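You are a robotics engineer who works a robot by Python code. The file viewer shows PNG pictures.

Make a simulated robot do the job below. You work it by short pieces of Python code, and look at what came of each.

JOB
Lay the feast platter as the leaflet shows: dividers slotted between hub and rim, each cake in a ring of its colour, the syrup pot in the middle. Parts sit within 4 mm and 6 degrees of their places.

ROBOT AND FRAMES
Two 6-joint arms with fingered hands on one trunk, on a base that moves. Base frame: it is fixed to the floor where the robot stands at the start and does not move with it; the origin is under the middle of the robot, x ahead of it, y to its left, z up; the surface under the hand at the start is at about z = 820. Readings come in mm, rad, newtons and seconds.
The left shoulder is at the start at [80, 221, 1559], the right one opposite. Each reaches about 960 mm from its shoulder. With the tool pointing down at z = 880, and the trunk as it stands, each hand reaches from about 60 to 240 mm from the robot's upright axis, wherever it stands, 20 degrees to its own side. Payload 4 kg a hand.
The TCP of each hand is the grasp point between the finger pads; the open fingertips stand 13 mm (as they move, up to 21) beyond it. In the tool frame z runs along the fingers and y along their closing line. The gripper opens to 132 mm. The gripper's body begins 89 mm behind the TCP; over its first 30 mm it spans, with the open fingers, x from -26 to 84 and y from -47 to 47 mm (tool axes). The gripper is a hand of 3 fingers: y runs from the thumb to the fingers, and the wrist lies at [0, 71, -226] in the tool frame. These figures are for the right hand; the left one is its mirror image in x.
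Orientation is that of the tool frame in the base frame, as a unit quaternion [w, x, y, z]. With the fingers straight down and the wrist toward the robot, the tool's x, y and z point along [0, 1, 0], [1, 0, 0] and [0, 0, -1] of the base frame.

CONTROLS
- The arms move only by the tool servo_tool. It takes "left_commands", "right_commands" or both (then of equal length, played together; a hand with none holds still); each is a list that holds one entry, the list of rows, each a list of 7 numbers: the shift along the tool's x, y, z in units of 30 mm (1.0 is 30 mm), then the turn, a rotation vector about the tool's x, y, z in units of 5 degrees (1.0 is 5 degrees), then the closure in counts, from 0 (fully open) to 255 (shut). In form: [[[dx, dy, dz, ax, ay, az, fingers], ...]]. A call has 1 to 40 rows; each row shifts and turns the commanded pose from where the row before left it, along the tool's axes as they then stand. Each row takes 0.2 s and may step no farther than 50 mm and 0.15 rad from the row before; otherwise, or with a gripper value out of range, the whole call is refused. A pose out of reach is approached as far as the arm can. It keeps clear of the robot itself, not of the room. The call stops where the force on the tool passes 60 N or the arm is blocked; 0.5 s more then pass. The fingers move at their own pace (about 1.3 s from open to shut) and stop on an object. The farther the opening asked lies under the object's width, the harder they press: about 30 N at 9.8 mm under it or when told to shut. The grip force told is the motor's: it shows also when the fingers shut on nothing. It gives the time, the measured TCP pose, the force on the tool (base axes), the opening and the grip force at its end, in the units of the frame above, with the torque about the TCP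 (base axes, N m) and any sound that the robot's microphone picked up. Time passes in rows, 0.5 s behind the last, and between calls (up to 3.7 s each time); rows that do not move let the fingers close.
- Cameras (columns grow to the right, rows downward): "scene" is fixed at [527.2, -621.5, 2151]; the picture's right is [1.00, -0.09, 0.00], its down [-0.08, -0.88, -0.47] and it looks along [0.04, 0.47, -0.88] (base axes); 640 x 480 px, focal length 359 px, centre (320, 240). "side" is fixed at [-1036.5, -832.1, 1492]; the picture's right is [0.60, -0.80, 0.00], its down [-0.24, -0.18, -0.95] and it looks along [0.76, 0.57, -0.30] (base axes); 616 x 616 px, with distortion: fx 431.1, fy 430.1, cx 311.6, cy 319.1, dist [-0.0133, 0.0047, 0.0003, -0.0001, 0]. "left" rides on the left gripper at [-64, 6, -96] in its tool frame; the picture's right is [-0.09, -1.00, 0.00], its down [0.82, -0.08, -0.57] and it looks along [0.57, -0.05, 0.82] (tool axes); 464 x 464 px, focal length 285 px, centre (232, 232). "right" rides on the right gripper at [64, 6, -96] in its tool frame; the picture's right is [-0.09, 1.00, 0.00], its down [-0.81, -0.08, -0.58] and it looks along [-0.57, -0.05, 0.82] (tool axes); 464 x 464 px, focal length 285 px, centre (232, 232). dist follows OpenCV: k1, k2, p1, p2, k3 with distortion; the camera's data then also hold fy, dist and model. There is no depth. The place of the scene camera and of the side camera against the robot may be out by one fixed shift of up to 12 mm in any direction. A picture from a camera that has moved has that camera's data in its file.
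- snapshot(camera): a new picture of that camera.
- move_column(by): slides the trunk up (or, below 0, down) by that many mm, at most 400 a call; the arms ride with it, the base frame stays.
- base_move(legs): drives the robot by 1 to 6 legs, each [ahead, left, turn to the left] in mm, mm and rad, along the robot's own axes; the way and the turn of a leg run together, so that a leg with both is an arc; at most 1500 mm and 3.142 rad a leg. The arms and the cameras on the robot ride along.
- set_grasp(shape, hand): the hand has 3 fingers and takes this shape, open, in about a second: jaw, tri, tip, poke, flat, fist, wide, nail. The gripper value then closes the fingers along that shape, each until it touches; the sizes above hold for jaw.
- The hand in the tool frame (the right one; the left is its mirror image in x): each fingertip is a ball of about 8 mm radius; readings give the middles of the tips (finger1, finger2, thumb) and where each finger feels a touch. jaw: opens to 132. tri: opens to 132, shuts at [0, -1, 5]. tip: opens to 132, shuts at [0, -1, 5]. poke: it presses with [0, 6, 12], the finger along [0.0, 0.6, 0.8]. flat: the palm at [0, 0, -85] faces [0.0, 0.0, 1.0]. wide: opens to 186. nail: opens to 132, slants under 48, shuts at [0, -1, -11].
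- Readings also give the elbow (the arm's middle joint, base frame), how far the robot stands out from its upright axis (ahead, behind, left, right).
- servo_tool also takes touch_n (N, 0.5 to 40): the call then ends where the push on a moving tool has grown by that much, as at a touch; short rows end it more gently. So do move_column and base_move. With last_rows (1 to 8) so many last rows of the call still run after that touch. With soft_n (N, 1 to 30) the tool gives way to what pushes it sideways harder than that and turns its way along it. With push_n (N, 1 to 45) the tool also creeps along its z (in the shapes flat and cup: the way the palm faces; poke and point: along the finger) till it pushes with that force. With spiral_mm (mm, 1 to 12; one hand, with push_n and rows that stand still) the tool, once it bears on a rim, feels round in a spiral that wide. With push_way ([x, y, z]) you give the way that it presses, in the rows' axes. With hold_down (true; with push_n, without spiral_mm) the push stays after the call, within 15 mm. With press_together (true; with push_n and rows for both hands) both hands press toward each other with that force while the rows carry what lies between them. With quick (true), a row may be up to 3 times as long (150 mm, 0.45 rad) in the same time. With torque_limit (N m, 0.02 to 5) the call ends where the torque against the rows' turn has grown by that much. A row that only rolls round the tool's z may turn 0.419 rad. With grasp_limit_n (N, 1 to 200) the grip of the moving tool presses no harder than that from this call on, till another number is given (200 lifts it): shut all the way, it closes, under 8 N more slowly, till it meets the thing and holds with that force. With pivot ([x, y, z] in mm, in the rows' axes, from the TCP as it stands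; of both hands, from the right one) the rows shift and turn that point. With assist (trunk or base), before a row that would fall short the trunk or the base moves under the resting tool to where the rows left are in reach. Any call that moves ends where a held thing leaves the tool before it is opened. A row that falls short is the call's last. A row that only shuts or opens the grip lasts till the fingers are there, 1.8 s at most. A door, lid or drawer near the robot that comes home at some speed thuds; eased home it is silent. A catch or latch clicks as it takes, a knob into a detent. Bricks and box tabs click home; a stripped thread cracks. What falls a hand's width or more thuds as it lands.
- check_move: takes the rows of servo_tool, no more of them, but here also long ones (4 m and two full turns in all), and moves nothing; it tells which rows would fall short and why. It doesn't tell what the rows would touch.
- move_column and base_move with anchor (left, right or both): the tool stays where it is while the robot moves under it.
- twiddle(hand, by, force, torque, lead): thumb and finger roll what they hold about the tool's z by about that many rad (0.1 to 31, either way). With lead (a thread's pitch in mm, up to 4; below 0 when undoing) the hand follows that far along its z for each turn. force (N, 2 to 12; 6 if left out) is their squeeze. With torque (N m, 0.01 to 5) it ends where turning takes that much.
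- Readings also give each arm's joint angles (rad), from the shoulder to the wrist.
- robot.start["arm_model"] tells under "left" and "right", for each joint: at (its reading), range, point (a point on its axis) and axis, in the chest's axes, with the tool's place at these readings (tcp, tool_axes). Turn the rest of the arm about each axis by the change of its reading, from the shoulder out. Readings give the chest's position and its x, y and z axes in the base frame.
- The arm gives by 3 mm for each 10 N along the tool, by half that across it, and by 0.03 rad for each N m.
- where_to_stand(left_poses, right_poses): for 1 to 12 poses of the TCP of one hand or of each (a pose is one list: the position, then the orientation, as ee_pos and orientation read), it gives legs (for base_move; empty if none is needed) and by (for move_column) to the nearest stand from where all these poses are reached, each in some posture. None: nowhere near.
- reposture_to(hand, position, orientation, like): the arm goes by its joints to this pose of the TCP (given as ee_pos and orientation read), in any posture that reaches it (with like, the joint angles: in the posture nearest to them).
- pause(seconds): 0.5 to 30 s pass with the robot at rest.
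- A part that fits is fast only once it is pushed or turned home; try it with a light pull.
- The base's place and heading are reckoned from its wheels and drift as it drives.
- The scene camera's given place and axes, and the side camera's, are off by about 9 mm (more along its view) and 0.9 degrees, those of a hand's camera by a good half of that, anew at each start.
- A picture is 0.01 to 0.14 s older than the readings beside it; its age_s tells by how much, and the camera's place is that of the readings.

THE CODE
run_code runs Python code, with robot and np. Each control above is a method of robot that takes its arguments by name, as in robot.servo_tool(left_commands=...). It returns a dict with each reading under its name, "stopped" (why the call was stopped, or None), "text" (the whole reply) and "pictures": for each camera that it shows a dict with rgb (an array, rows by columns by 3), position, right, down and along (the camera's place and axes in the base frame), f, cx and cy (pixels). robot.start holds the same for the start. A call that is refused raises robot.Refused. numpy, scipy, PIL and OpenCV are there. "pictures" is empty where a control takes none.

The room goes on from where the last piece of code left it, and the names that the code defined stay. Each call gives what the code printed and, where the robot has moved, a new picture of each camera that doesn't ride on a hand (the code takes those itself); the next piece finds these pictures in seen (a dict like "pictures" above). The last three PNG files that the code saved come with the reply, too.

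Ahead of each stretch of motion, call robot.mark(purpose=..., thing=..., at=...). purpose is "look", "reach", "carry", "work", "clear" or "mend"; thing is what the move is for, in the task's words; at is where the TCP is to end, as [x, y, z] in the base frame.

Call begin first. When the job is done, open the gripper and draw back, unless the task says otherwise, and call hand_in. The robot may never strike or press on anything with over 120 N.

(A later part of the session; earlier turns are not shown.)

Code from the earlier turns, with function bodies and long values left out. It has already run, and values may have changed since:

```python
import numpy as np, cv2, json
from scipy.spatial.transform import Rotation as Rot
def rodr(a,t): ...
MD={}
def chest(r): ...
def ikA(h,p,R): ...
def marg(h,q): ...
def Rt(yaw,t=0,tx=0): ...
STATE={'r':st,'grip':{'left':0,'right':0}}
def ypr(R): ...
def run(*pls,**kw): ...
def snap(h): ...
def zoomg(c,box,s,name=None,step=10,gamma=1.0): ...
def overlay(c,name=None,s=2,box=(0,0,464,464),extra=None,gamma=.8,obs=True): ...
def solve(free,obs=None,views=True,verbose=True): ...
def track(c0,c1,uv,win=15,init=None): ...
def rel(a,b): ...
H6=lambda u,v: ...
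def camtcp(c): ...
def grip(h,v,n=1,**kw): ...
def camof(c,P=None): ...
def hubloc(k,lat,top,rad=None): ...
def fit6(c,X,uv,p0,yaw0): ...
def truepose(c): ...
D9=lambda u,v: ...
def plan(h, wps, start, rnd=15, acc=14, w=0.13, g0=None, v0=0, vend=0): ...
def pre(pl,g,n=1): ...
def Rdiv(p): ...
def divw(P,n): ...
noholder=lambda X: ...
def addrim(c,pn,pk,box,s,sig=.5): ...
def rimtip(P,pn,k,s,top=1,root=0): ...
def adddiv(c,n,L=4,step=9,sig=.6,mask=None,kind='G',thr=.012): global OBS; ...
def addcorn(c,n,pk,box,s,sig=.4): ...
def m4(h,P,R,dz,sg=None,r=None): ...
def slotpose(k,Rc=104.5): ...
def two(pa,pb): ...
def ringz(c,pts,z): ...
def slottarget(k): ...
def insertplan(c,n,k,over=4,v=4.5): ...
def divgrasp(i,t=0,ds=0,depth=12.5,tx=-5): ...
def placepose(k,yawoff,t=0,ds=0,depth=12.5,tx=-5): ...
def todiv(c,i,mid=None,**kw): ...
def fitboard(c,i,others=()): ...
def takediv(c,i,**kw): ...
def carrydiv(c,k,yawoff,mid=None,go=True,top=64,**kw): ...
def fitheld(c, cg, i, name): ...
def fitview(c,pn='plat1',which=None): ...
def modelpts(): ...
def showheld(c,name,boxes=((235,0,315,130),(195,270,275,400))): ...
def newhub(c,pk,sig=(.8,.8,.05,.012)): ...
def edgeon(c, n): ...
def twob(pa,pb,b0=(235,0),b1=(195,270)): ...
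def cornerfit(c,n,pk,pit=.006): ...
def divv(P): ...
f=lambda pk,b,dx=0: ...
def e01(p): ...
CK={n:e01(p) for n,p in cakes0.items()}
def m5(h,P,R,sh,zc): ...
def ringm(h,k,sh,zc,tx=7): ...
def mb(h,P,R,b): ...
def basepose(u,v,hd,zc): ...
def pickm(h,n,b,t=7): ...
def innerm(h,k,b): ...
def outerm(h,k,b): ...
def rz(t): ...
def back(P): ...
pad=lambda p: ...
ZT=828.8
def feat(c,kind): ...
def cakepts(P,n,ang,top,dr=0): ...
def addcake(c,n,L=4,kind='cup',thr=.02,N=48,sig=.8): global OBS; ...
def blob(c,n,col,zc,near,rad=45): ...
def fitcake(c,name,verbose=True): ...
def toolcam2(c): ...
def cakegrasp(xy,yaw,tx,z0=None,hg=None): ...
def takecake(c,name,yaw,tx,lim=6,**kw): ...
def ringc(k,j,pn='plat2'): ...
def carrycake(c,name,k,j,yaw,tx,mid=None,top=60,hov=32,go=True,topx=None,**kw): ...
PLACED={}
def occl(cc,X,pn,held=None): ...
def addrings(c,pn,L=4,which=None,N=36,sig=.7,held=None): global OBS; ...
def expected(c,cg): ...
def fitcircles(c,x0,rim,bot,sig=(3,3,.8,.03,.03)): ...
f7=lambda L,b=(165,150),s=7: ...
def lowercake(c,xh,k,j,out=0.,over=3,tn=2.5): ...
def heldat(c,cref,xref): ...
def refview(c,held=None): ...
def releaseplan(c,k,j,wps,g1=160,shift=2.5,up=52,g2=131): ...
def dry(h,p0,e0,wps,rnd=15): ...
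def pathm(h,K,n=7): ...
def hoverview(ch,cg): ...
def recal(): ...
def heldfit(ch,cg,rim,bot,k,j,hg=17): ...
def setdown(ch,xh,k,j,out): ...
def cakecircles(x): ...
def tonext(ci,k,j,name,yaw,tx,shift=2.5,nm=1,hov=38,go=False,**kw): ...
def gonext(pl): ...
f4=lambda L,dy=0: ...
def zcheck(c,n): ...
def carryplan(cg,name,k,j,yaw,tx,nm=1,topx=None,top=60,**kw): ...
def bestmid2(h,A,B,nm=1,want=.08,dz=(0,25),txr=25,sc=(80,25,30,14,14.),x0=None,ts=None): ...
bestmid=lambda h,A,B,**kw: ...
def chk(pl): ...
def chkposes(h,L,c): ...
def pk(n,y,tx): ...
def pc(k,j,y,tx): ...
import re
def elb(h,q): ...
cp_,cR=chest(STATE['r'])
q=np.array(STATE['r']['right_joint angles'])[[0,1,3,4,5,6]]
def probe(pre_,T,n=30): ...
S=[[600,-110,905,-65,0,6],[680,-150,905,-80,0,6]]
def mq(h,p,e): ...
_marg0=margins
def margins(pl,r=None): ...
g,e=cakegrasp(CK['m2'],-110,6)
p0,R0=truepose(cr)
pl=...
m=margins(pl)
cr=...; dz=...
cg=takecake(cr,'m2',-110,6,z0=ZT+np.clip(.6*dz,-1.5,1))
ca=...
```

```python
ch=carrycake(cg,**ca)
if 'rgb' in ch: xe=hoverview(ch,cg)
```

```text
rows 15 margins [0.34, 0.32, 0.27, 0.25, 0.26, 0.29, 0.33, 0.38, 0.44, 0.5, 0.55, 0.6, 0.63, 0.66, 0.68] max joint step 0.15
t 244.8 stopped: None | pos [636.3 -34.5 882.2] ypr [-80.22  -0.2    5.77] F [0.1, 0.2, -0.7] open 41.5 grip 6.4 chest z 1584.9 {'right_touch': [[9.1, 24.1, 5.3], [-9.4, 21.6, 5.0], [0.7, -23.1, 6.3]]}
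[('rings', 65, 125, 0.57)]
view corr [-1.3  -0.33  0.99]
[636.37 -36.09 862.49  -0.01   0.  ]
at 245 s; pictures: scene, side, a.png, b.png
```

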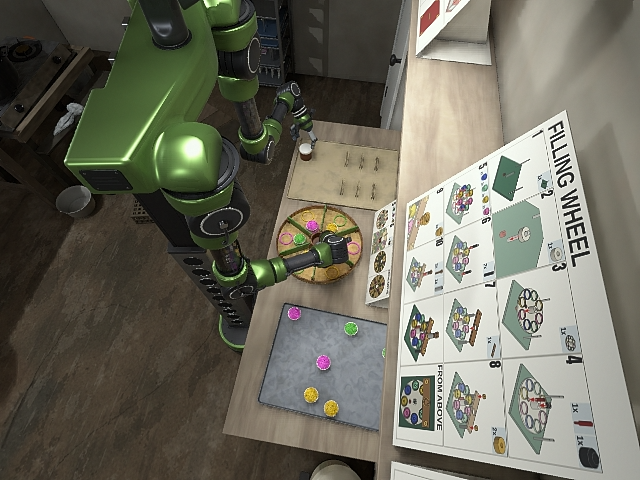

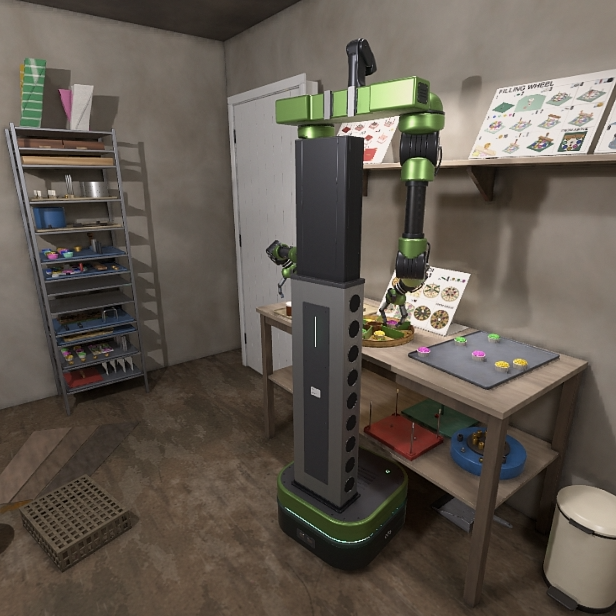

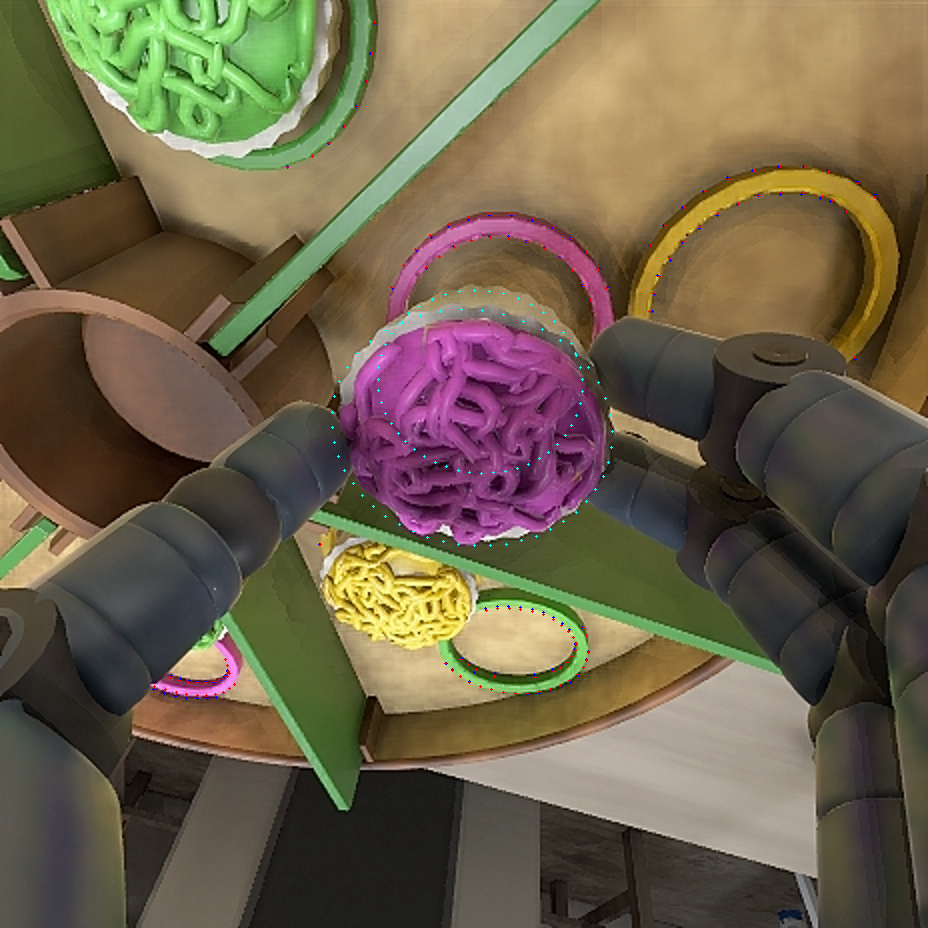

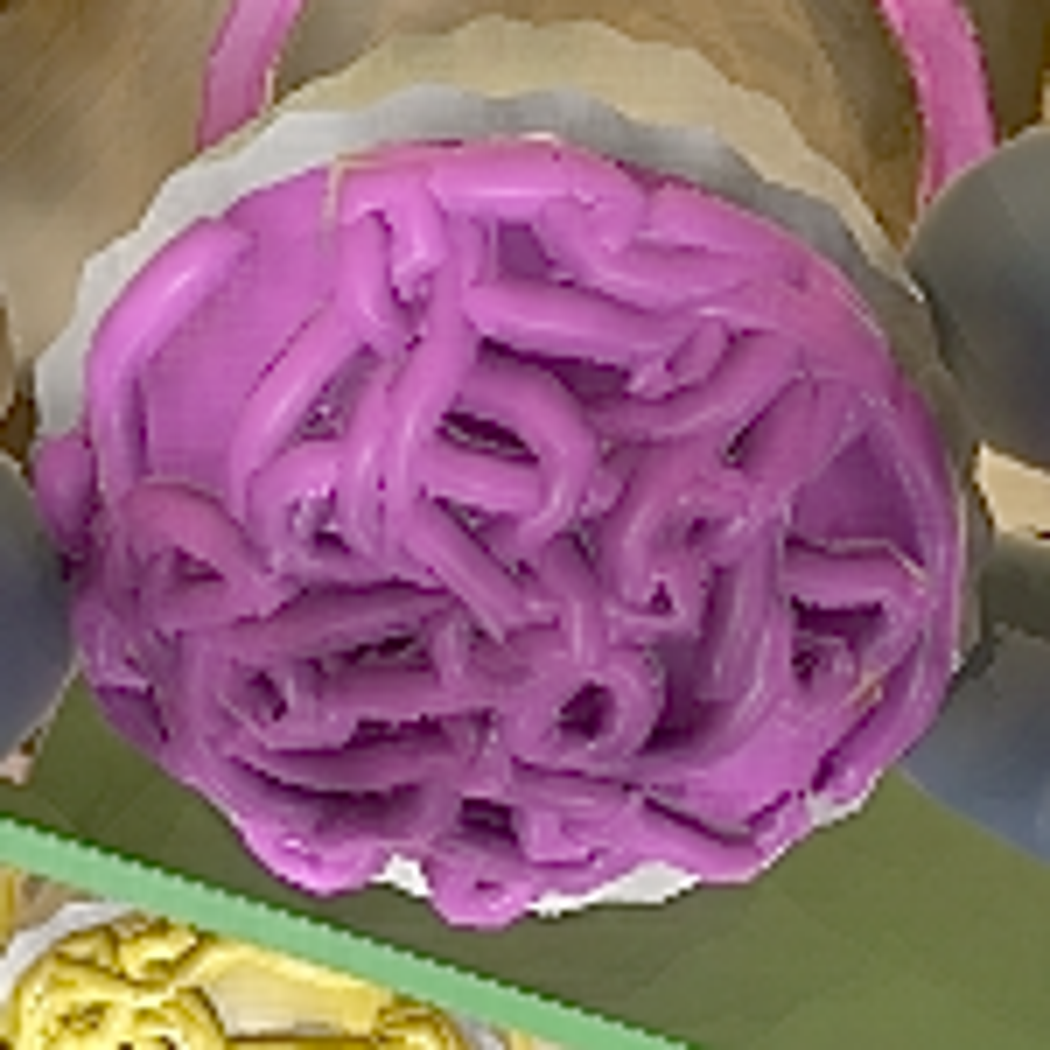

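```python
recal();refview(ch,held=xe)
xh=heldfit(ch,cg,[(165,185),(230,158),(285,113),(360,110),(420,86),(495,98),(572,90),(635,122),(710,128),(760,177),(835,208),(865,255),(920,300),(975,440),(990,520),(975,630),(850,812),(660,902),(550,912),(395,887),(215,808),(35,370),(85,270)],[(290,98),(350,68),(395,42),(450,36),(495,16),(540,25),(590,20),(685,48),(775,105),(850,180)],5,0)
if np.linalg.norm((xh[:3]-ringc(5,0)[0])[:2])<5 and np.abs(xh[3:]).max()<.05: ci=setdown(ch,xh,5,0,.1)
```

```text
right [-0.0087, 0.002, -0.0003, -0.6719, -0.5377, 14.4842] +- [0.0006, 0.0007, 0.0006, 0.3014, 0.2951, 0.2911]
[('fing', 41, 8, 0.67), ('rings', 48, 204, 0.46), ('rings', 49, 95, 0.56), ('rings', 52, 161, 0.57), ('rings', 53, 73, 0.46), ('rings', 56, 136, 0.47), ('rings', 57, 50, 1.03), ('rings', 60, 186, 0.61), ('rings', 61, 73, 0.52), ('rings', 65, 125, 0.6)]
[('rings', 65, 123, 0.59)]
view corr [-1.14 -0.18  1.01]
circle res mm [ 0.  -0.5  0.3 -0.4  0.3 -0.3  0.4 -0.3  0.6 -0.4  0.4 -0.3  0.3 -0.3 -0.2 -0.3 -0.1  0.2  0.1 -0.3  0.  -0.  -0.   0.2 -0.3 -0.  -0.5  0.2 -0.3
  0.2  0.2  0.   0.3]
exp [636.25 -36.26 862.55] fit [637.19 -36.89 861.5 ] off ring [ 0.38  1.5  30.76] in tool [0.61 1.27 4.21] tilt [-2.12 -0.83]
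shift [ -0.36  -1.6  -30.76]
rows 10 margins [0.69, 0.7, 0.71, 0.72, 0.73, 0.73, 0.74, 0.74, 0.75, 0.75] max joint step 0.02
t 247.6 stopped: stopped in row 10 (right hand): the force on the tool changed by as much as was asked; the commanded pose now lies on the row's line, as far along as the tool got | pos [636.  -36.6 852.3] ypr [-80.34  -0.19   5.88] F [-0.7, -0.8, 0.2] open 41.5 grip 5.9 chest z 1584.8 {'right_touch': [[8.4, 24.2, 4.9], [-10.2, 22.7, 4.9], [1.3, -23.3, 5.4]]}
left to go [-0.32 -0.67  0.49] [[12.0, 29.1, 4.6], [-12.2, 29.3, 4.6], [0.4, -29.0, 4.2]]
[('rings', 66, 60, 1.04)]
view corr [ 0.16 -0.74  0.12]
cake [637.04 -39.19 830.68  -0.04  -0.01] err [ 0.23 -0.79 -0.06]
at 248 s; pictures: scene, side, a.png
```

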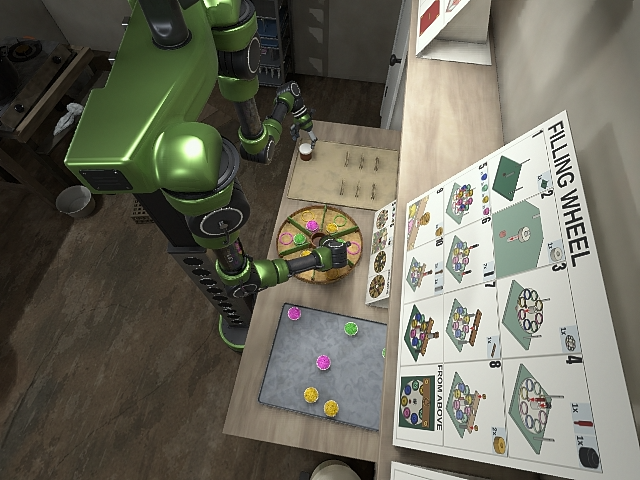

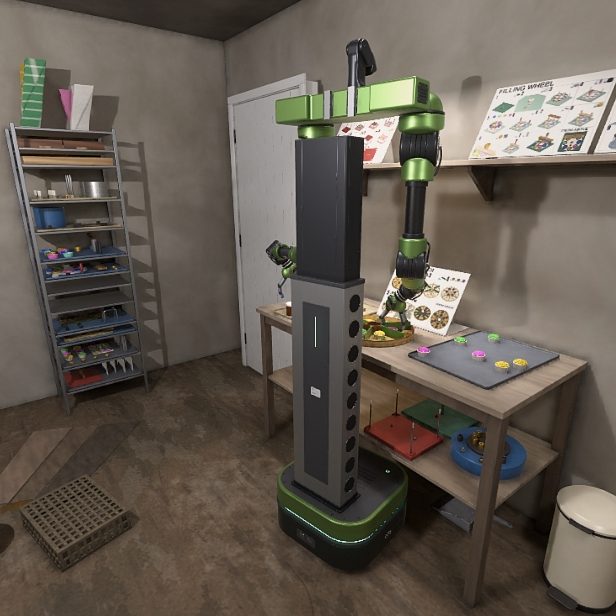

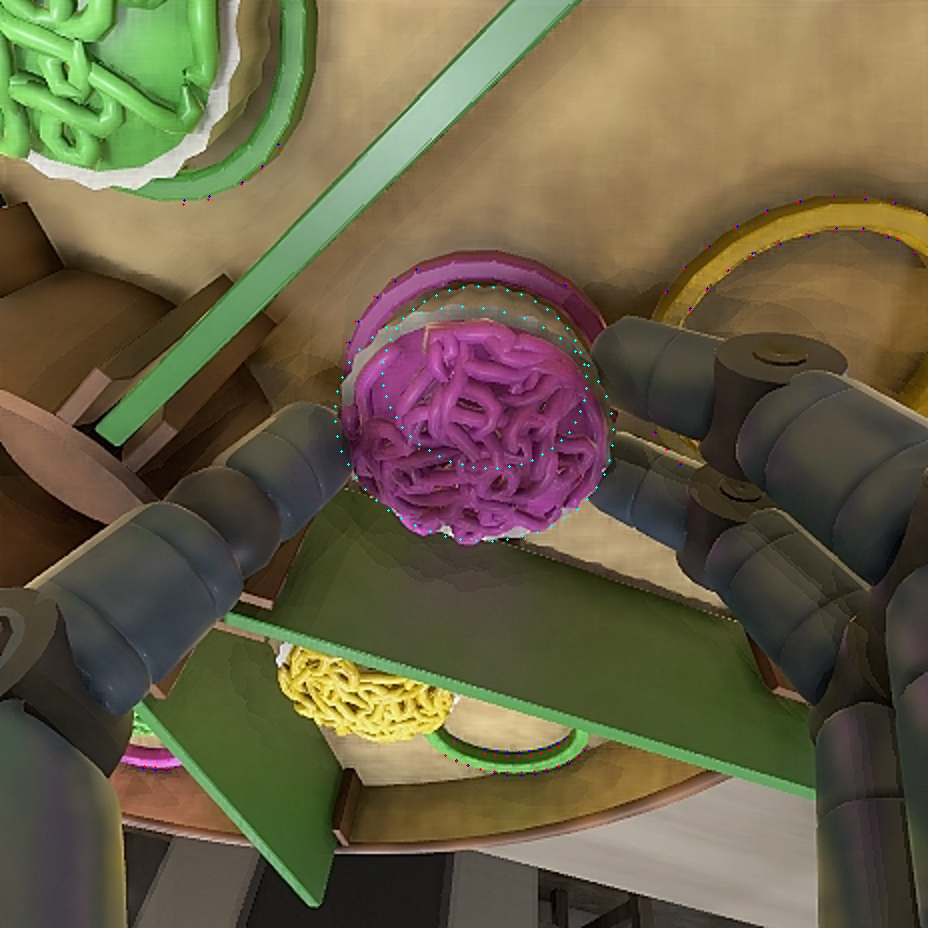

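```python
PLACED[(5,0)]=ringc(5,0)[0]
def gonext(pl):
    name=pl['name'];robot.mark(purpose='reach',thing={'y':'yellow','g':'green','m':'pink'}[name[0]]+' cake',at=pl['at'].tolist())
    r=run(pl);c=snap(pl['h'])
    if 'out of reach' in r['text']: print(r['text']);return c
    fitcake(c,name);overlay(c,'a.png');STATE['dz']=zcheck(c,'ck_'+name);print('dz',STATE['dz']);return c
pl=tonext(ci,5,0,'m3',-115,0,shift=1.5,want=.1)
if pl['m']>.04: cr=gonext(pl)
```

```text
min margin 0.21 offsets [[0.0, 0.0, 0.0, 0.0, 0.0]]
rows 19 margins [0.74, 0.74, 0.73, 0.72, 0.7, 0.67, 0.63, 0.6, 0.57, 0.52, 0.45, 0.39, 0.33, 0.28, 0.24, 0.22, 0.21, 0.22, 0.23] max joint step 0.17
t 252.5 stopped: None | pos [ 574.5 -434.7  885.9] ypr [-114.6     0.36   -0.04] F [0.1, -0.3, -0.1] open 63.8 grip 0.0 chest z 1583.4 {}
ck_m3 [574.9372, -433.6045, 828.7702, 0.0, -0.0] +- [0.097, 0.088, 0.0955, 0.0001, 0.0001]
[('ck_m3', 67, 49, 0.61)]
m3 blob [ 574.04 -433.02] fit [ 574.94 -433.6 ] was [ 573.75 -435.51]
dz -0.4081978650626752
at 253 s; pictures: scene, side, a.png
```

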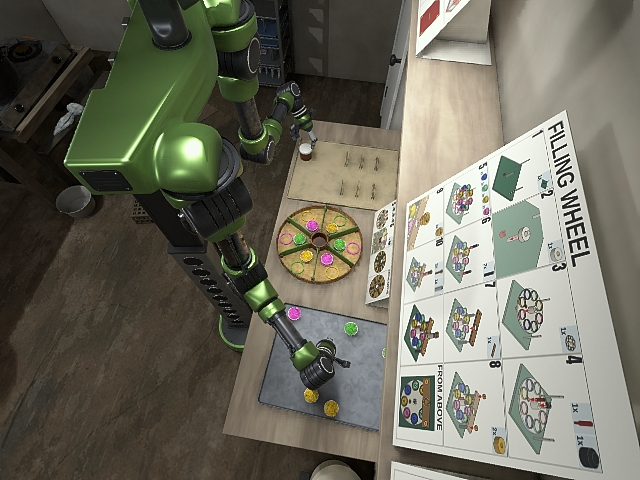

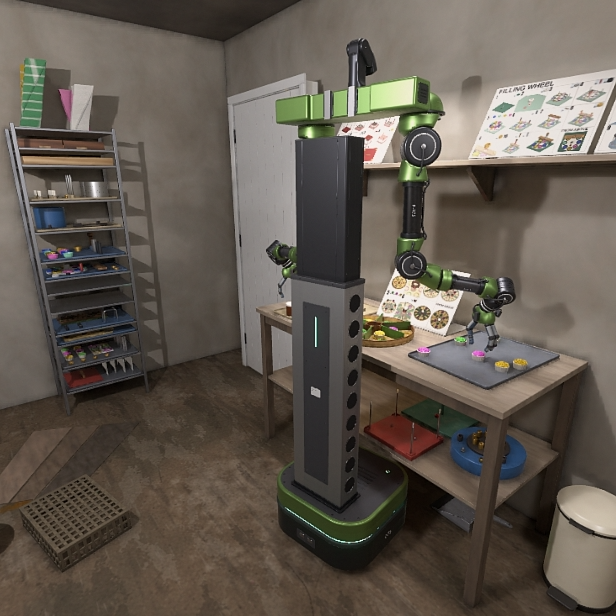

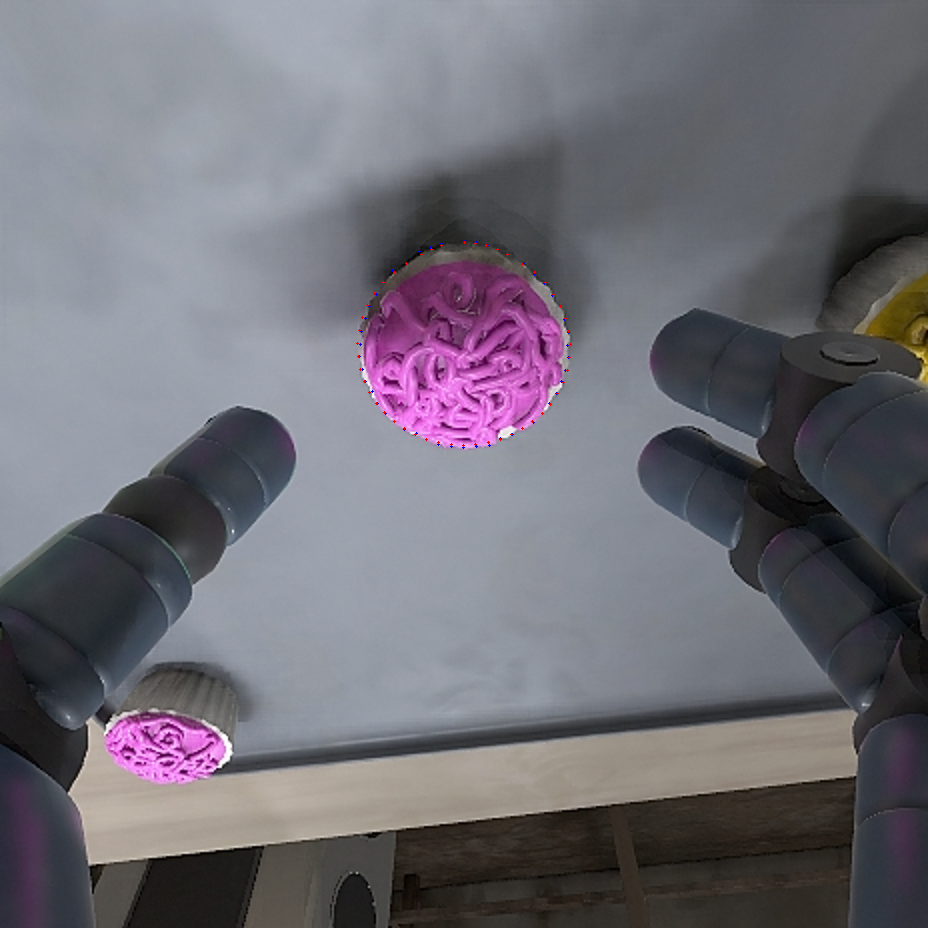

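```python
def take(cr,name,yaw,tx):
    cg=takecake(cr,name,yaw,tx,z0=ZT+np.clip(.6*STATE['dz'],-1.5,1))
    if cg is not None: zoomg(cg,(165,140,315,290),7,'a.png',gamma=.7)
    return cg
cg=take(cr,'m3',-115,0)
if cg is not None: ca=carryplan(cg,'m3',3,1,-95,0,want=.12);print(ca)
```

```text
rows 8 margins [0.23, 0.25, 0.26, 0.27, 0.29, 0.3, 0.31, 0.33] max joint step 0.02
t 254.6 stopped: None | pos [ 574.8 -432.6  845.9] ypr [-115.07   -0.29   -0.3 ] F [0.5, -0.4, -0.3] open 63.8 grip 0.0 chest z 1583.4 {}
t 256.3 stopped: None | pos [ 575.  -432.6  845.8] ypr [-115.07   -0.17   -0.27] F [-0.5, 0.0, 0.1] open 42.6 grip 5.9 chest z 1583.3 {'right_touch': [[9.5, 23.8, 3.8], [-8.7, 23.5, 3.6], [1.3, -22.9, 2.0]]}
[[11.9, 29.3, 5.0], [-11.9, 28.5, 4.8], [0.5, -30.7, 4.7]]
tcp [ 574.81 -432.74  845.87] aim [ 575.4  -432.61  848.06]
touch r,h 24.8 13.4
touch r,h 24.6 13.6
touch r,h 23.6 15.0
min margin 0.12 offsets [[-40.6, 0.0, 7.6, 0.4, -5.5]]
rows 19 margins [0.31, 0.28, 0.24, 0.22, 0.24, 0.27, 0.32, 0.39, 0.46, 0.55, 0.69, 0.67, 0.67, 0.7, 0.59, 0.44, 0.37, 0.37, 0.39] max joint step 0.22
{'name': 'm3', 'k': 3, 'j': 1, 'yaw': -95, 'tx': 0, 'mid': [(array([ 566.2 , -161.78,  903.05]), (np.float64(-97.40959200445027), np.float64(-5.636373016684088), np.float64(0.24047375720369132)), None, 42)], 'topx': None, 'top': 60}
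at 256 s; pictures: scene, side, a.png
```

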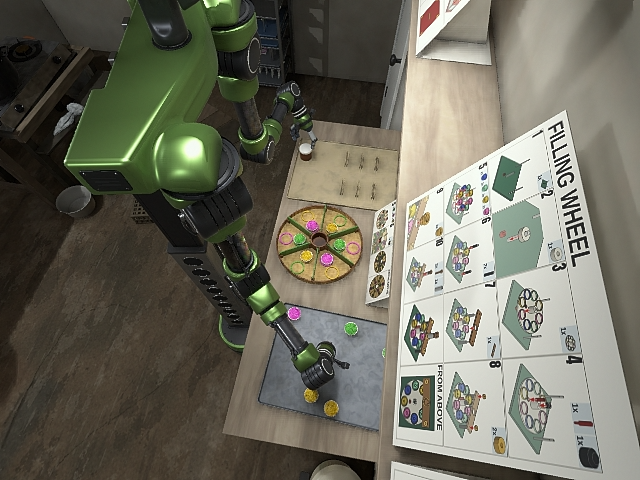

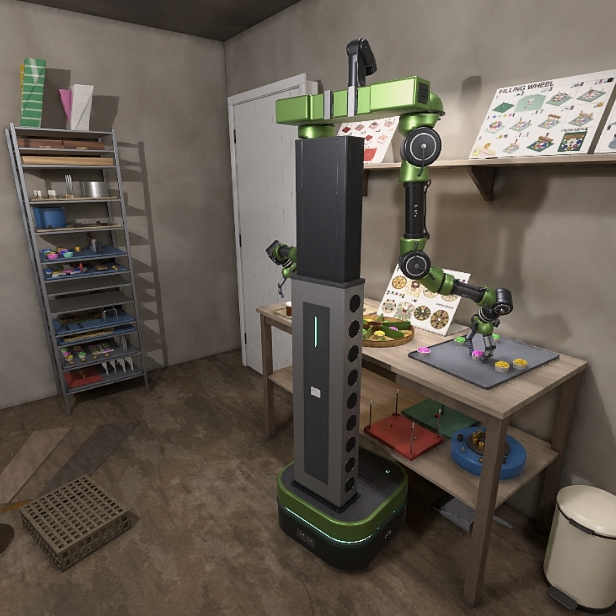

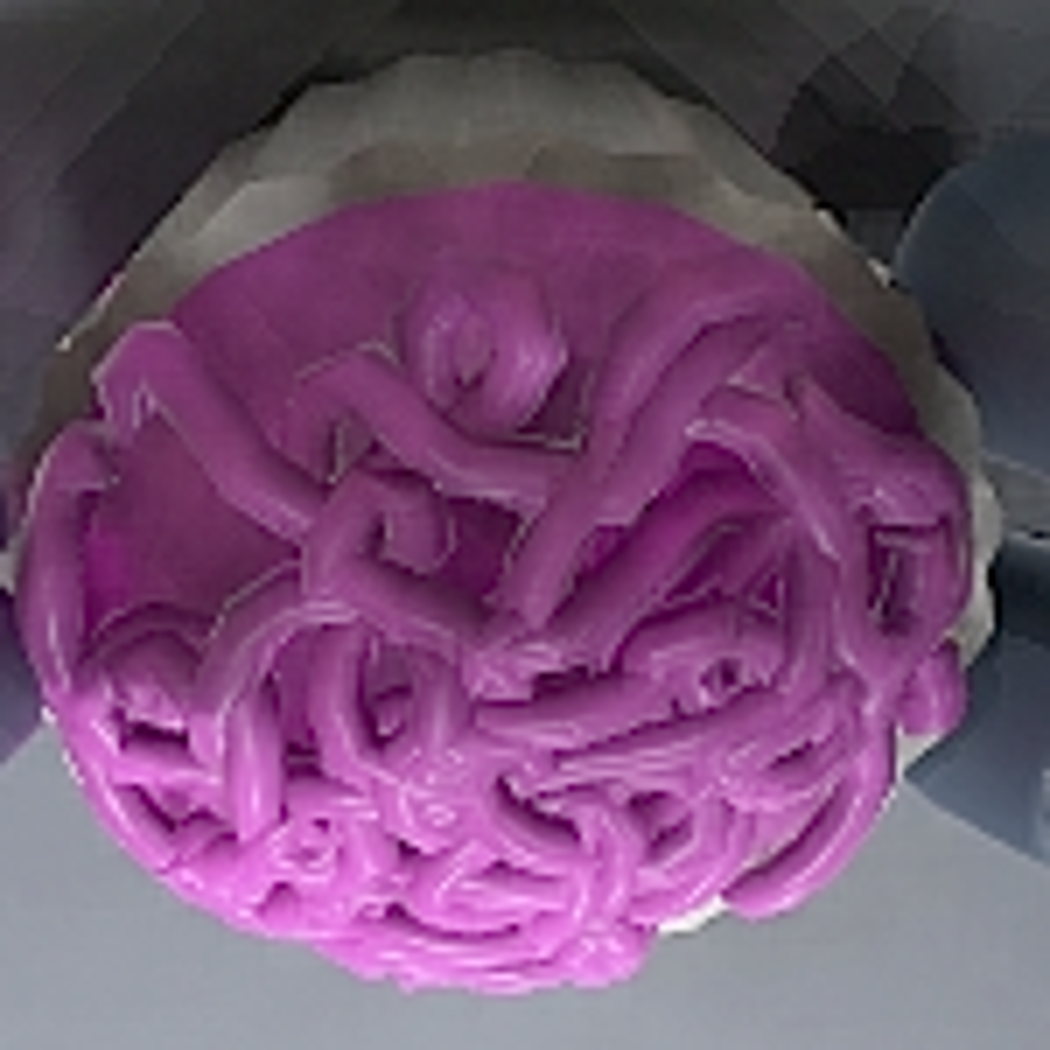

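```python
def carry(cg,ca):
    ch=carrycake(cg,**ca)
    if 'rgb' not in ch: print('not moved');return None,None
    if 'out of reach' in STATE['r']['text']: print(STATE['r']['text'])
    return ch,hoverview(ch,cg)
B=(160,140)
def hoverview(ch,cg):
    xe=expected(ch,cg);refview(ch,held=xe);xe=expected(ch,cg);print(xe)
    overlay(ch,'a.png',extra=cakecircles(xe))
    zoomg(ch,(160,140,315,295),7,'b.png',gamma=.6);return xe
ch,xe=carry(cg,ca)
```

```text
rows 19 margins [0.31, 0.28, 0.24, 0.22, 0.24, 0.27, 0.32, 0.39, 0.46, 0.55, 0.69, 0.67, 0.67, 0.7, 0.59, 0.44, 0.37, 0.37, 0.39] max joint step 0.22
t 260.7 stopped: None | pos [480.   82.  885.3] ypr [-95.16   0.09   0.46] F [0.0, -0.2, 0.2] open 42.3 grip 6.0 chest z 1583.8 {'right_touch': [[10.1, 23.0, 3.9], [-7.4, 23.4, 3.8], [1.3, -23.5, 1.8]]}
[('rings', 69, 25, 0.22)]
view corr [-1.41 -0.77 -0.41]
[480.61  79.72 868.67   0.01  -0.01]
at 261 s; pictures: scene, side, a.png, b.png
```

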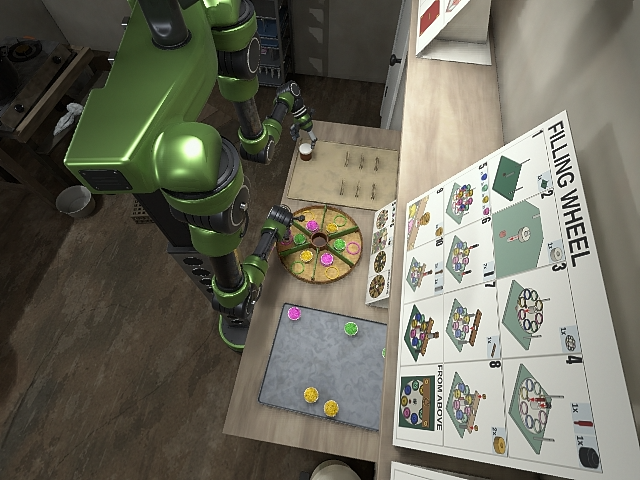

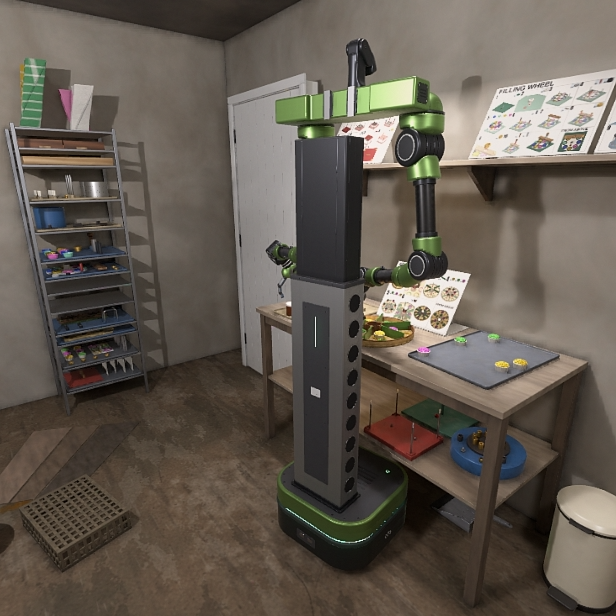

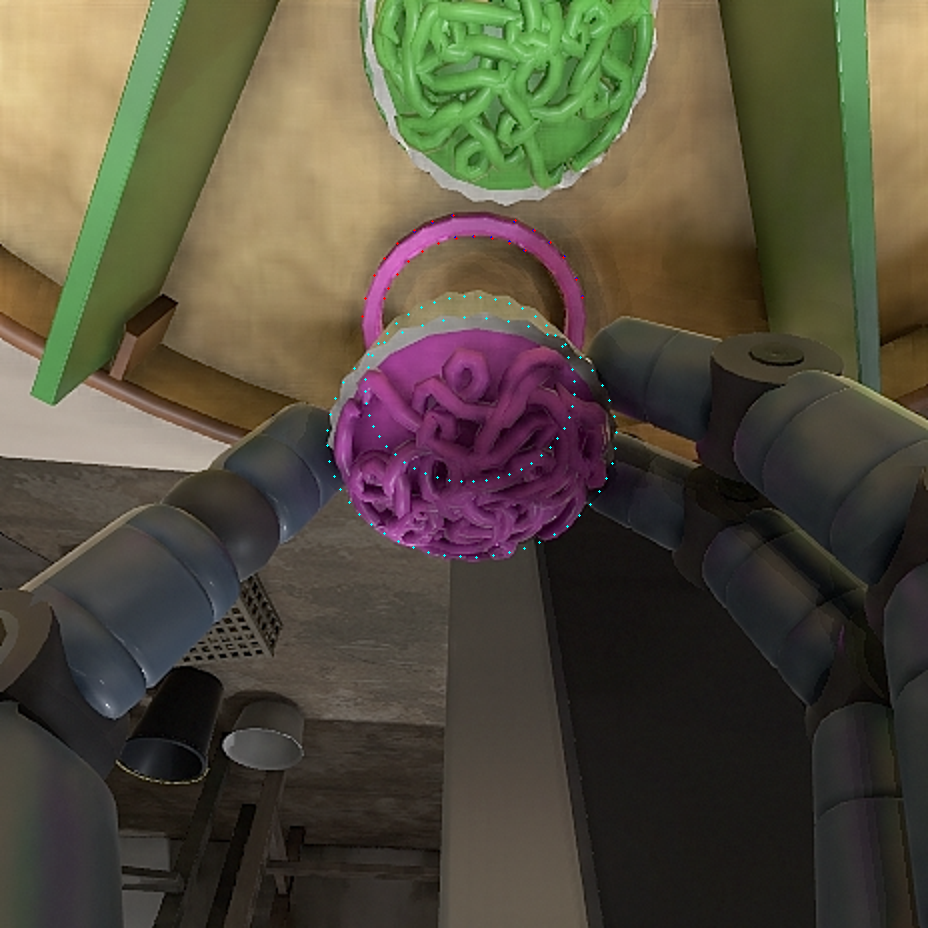

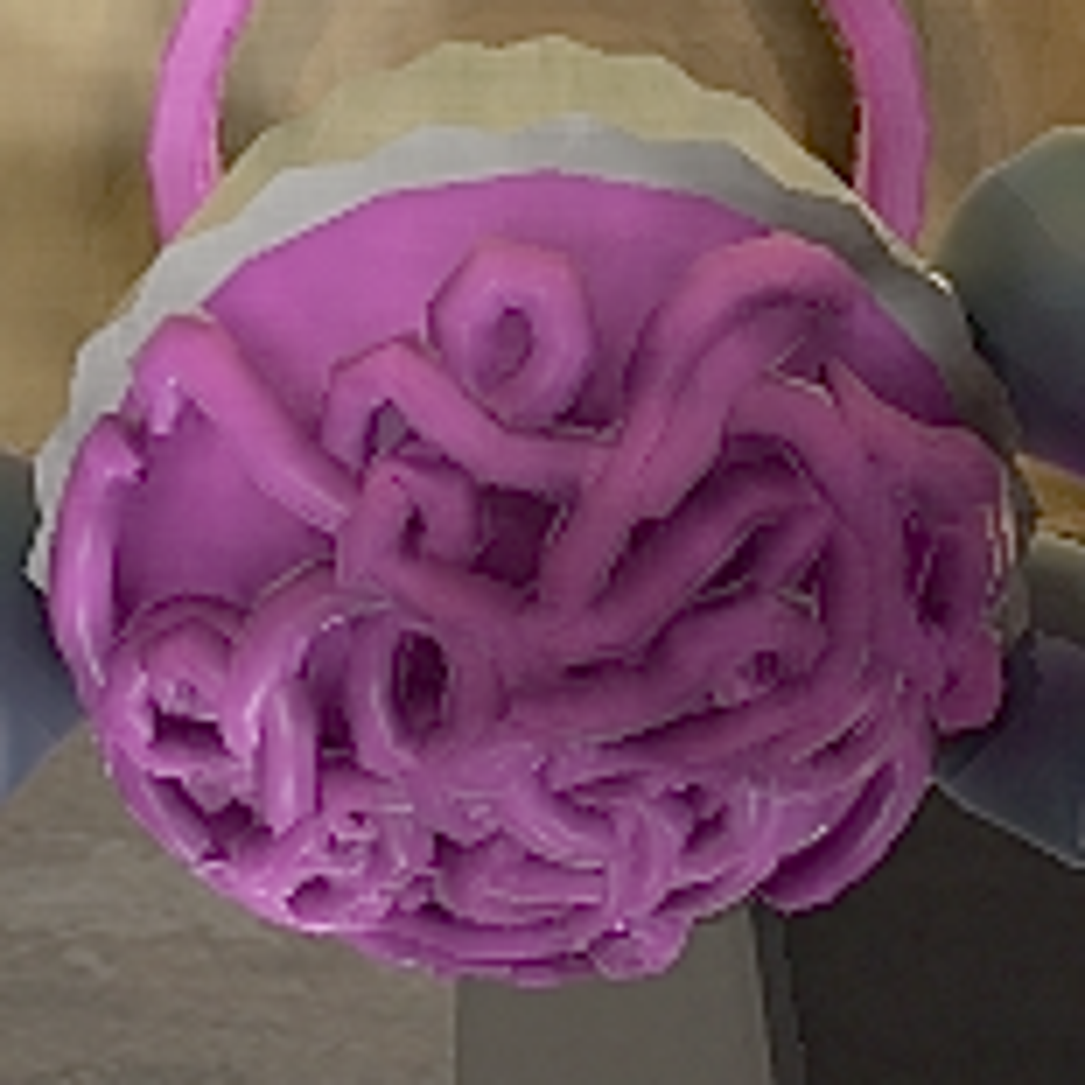

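```python
xh=heldfit(ch,cg,[(155,255),(225,220),(280,172),(360,158),(420,127),(500,130),(570,114),(640,138),(735,145),(790,188),(865,205),(945,283),(972,345),(1018,415),(1035,515),(1025,625),(735,905),(30,570),(35,465),(80,350)],[(275,130),(330,105),(355,75),(415,66),(450,42),(505,48),(555,35),(605,55),(660,55),(700,88),(750,100),(835,175)],3,1,hg=13)
if np.linalg.norm((xh[:3]-ringc(3,1)[0])[:2])<5 and np.abs(xh[3:]).max()<.05: ci=setdown(ch,xh,3,1,0)
```

```text
circle res mm [ 0.3 -0.4  0.2 -0.5  0.2 -0.4  0.3 -0.4  0.3 -0.5  0.5  0.3 -0.4  0.  -0.1  0.1 -0.5 -0.   0.1  0.1  0.  -0.6  0.2 -0.5  0.3 -0.4  0.3 -0.5  0.3
 -0.6  0.2  0.3]
exp [480.61  79.72 868.67] fit [481.47  79.37 867.95] off ring [ 1.11  0.74 37.21] in tool [0.58 1.27 4.8 ] tilt [ 0.14 -1.62]
shift [ -1.11  -0.74 -37.21]
rows 11 margins [0.39, 0.4, 0.41, 0.41, 0.42, 0.43, 0.43, 0.44, 0.44, 0.45, 0.45] max joint step 0.02
t 263.9 stopped: stopped in row 11 (right hand): the force on the tool changed by as much as was asked; the commanded pose now lies on the row's line, as far along as the tool got | pos [479.7  79.9 846. ] ypr [-95.16   0.09   0.46] F [0.1, 0.0, 2.2] open 42.3 grip 6.0 chest z 1583.7 {'right_touch': [[9.9, 22.9, 3.5], [-8.5, 22.2, 4.3], [1.1, -23.1, 2.6]]}
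left to go [ 1.71 -0.59 -0.29] [[11.9, 29.3, 5.0], [-11.9, 28.5, 4.8], [-0.7, -29.4, 2.9]]
no rings
no rings
[('rings', 69, 25, 0.22)]
view corr [0. 0. 0.]
cake [482.07  78.04 830.45   0.    -0.03] err [ 1.71 -0.59 -0.29]
at 264 s; pictures: scene, side, a.png
```

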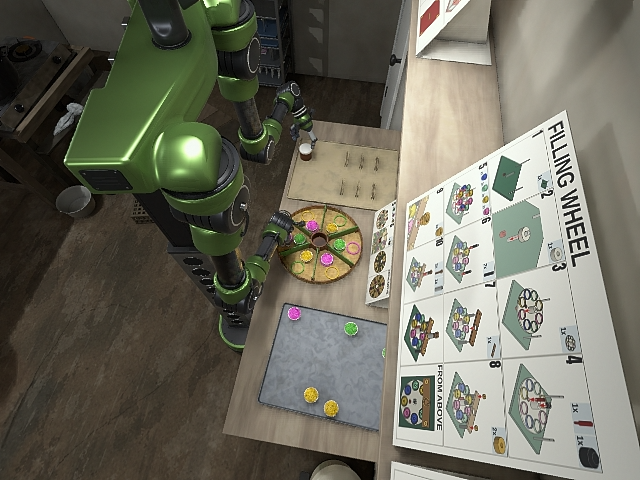

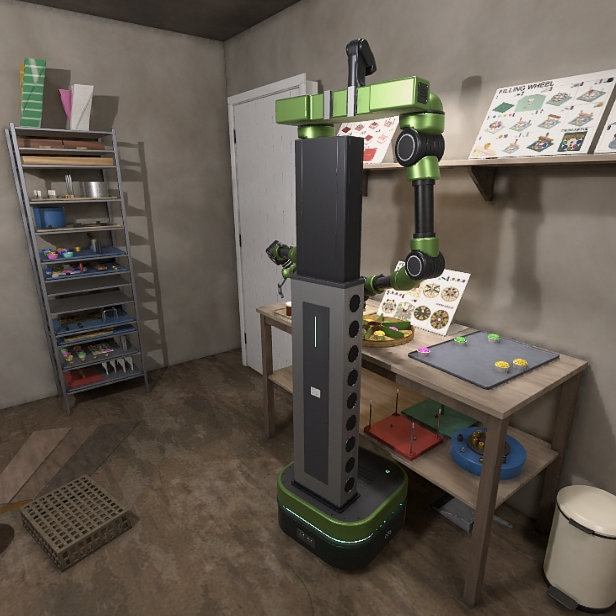

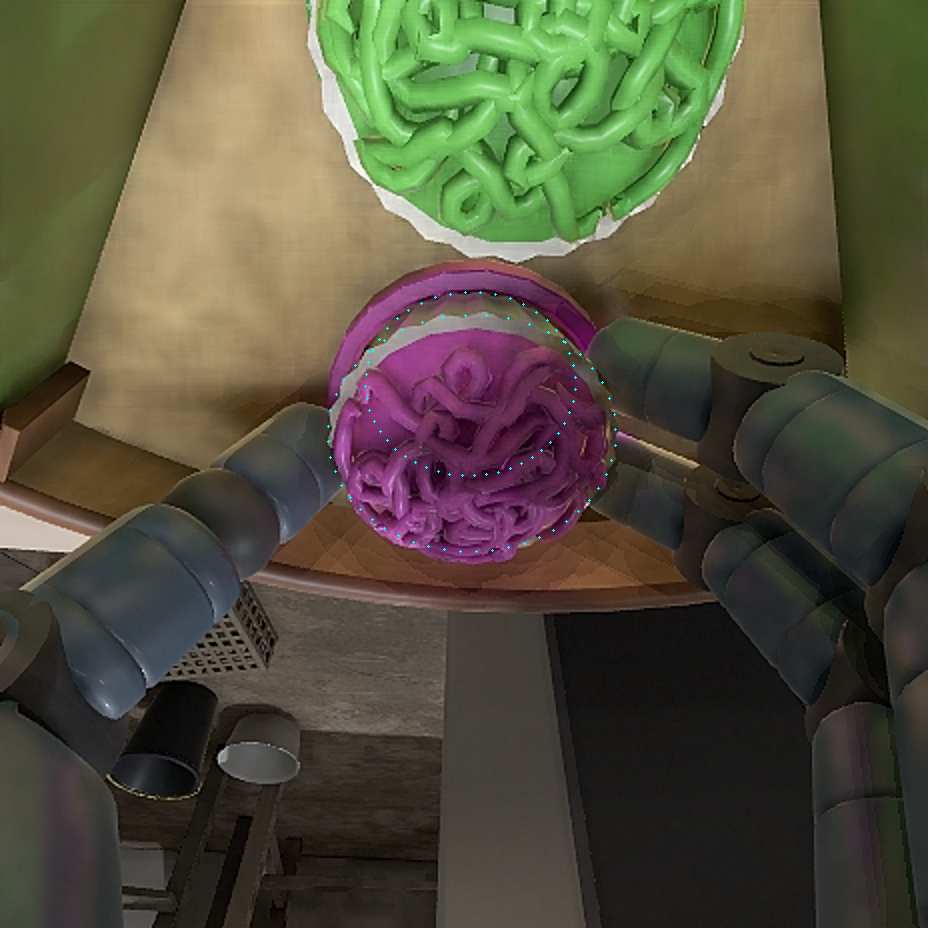

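```python
PLACED[(3,1)]=ringc(3,1)[0]
def tonext(ci,k,j,name,yaw,tx,shift=0,nm=1,hov=38,g1=145,up=56,**kw):
    h=ci['cam'];p0,R0=truepose(ci);e0=ypr(R0);e0[0]+=360*np.round((STATE['yaw_'+h]-e0[0])/360)
    g,e=cakegrasp(CK[name],yaw,tx);d=(p0-g)*[1,1,0];d/=np.linalg.norm(d)
    A=np.r_[p0+[0,0,up],e0];Bp=np.r_[g+20*d+[0,0,53],e]
    K=bestmid(h,A,Bp,nm=nm,**kw)
    pl=releaseplan(ci,k,j,[(q[:3],tuple(q[3:]),44) for q in K]+[(Bp[:3],e,44),(g+[0,0,hov],e,16)],shift=shift,g1=g1,up=up);pl['at']=g;pl['name']=name;return pl
zoomg(ci,(150,120,320,290),6,'b.png',gamma=.6)
pl=tonext(ci,3,1,'g1',-95,0,want=.12);print(np.round([p for p,R in pl['poses'][:10]]))
if pl['m']>.04: cr=gonext(pl)
```

```text
min margin 0.29 offsets [[0.0, 0.0, 0.0, 0.0, 0.0]]
rows 19 margins [0.46, 0.45, 0.43, 0.42, 0.39, 0.42, 0.56, 0.73, 0.7, 0.7, 0.72, 0.64, 0.53, 0.43, 0.36, 0.31, 0.29, 0.3, 0.31] max joint step 0.21
[[481.  79. 849.]
 [481.  79. 855.]
 [481.  79. 861.]
 [481.  79. 870.]
 [481.  79. 888.]
 [486.  70. 904.]
 [500.  43. 904.]
 [518.   7. 904.]
 [537. -31. 903.]
 [557. -69. 903.]]
t 269.0 stopped: None | pos [ 689.3 -326.4  884.4] ypr [-95.16  -0.23  -0.01] F [-1.1, -0.4, 0.2] open 63.5 grip 0.1 chest z 1583.1 {}
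ck_g1 [689.0472, -327.362, 828.8017, -0.0, -0.0] +- [0.1005, 0.0837, 0.0952, 0.0001, 0.0001]
[('ck_g1', 71, 48, 0.5)]
g1 blob [ 688.02 -327.64] fit [ 689.05 -327.36] was [ 688.53 -329.21]
dz 0.026136084585004937
at 269 s; pictures: scene, side, b.png, a.png
```

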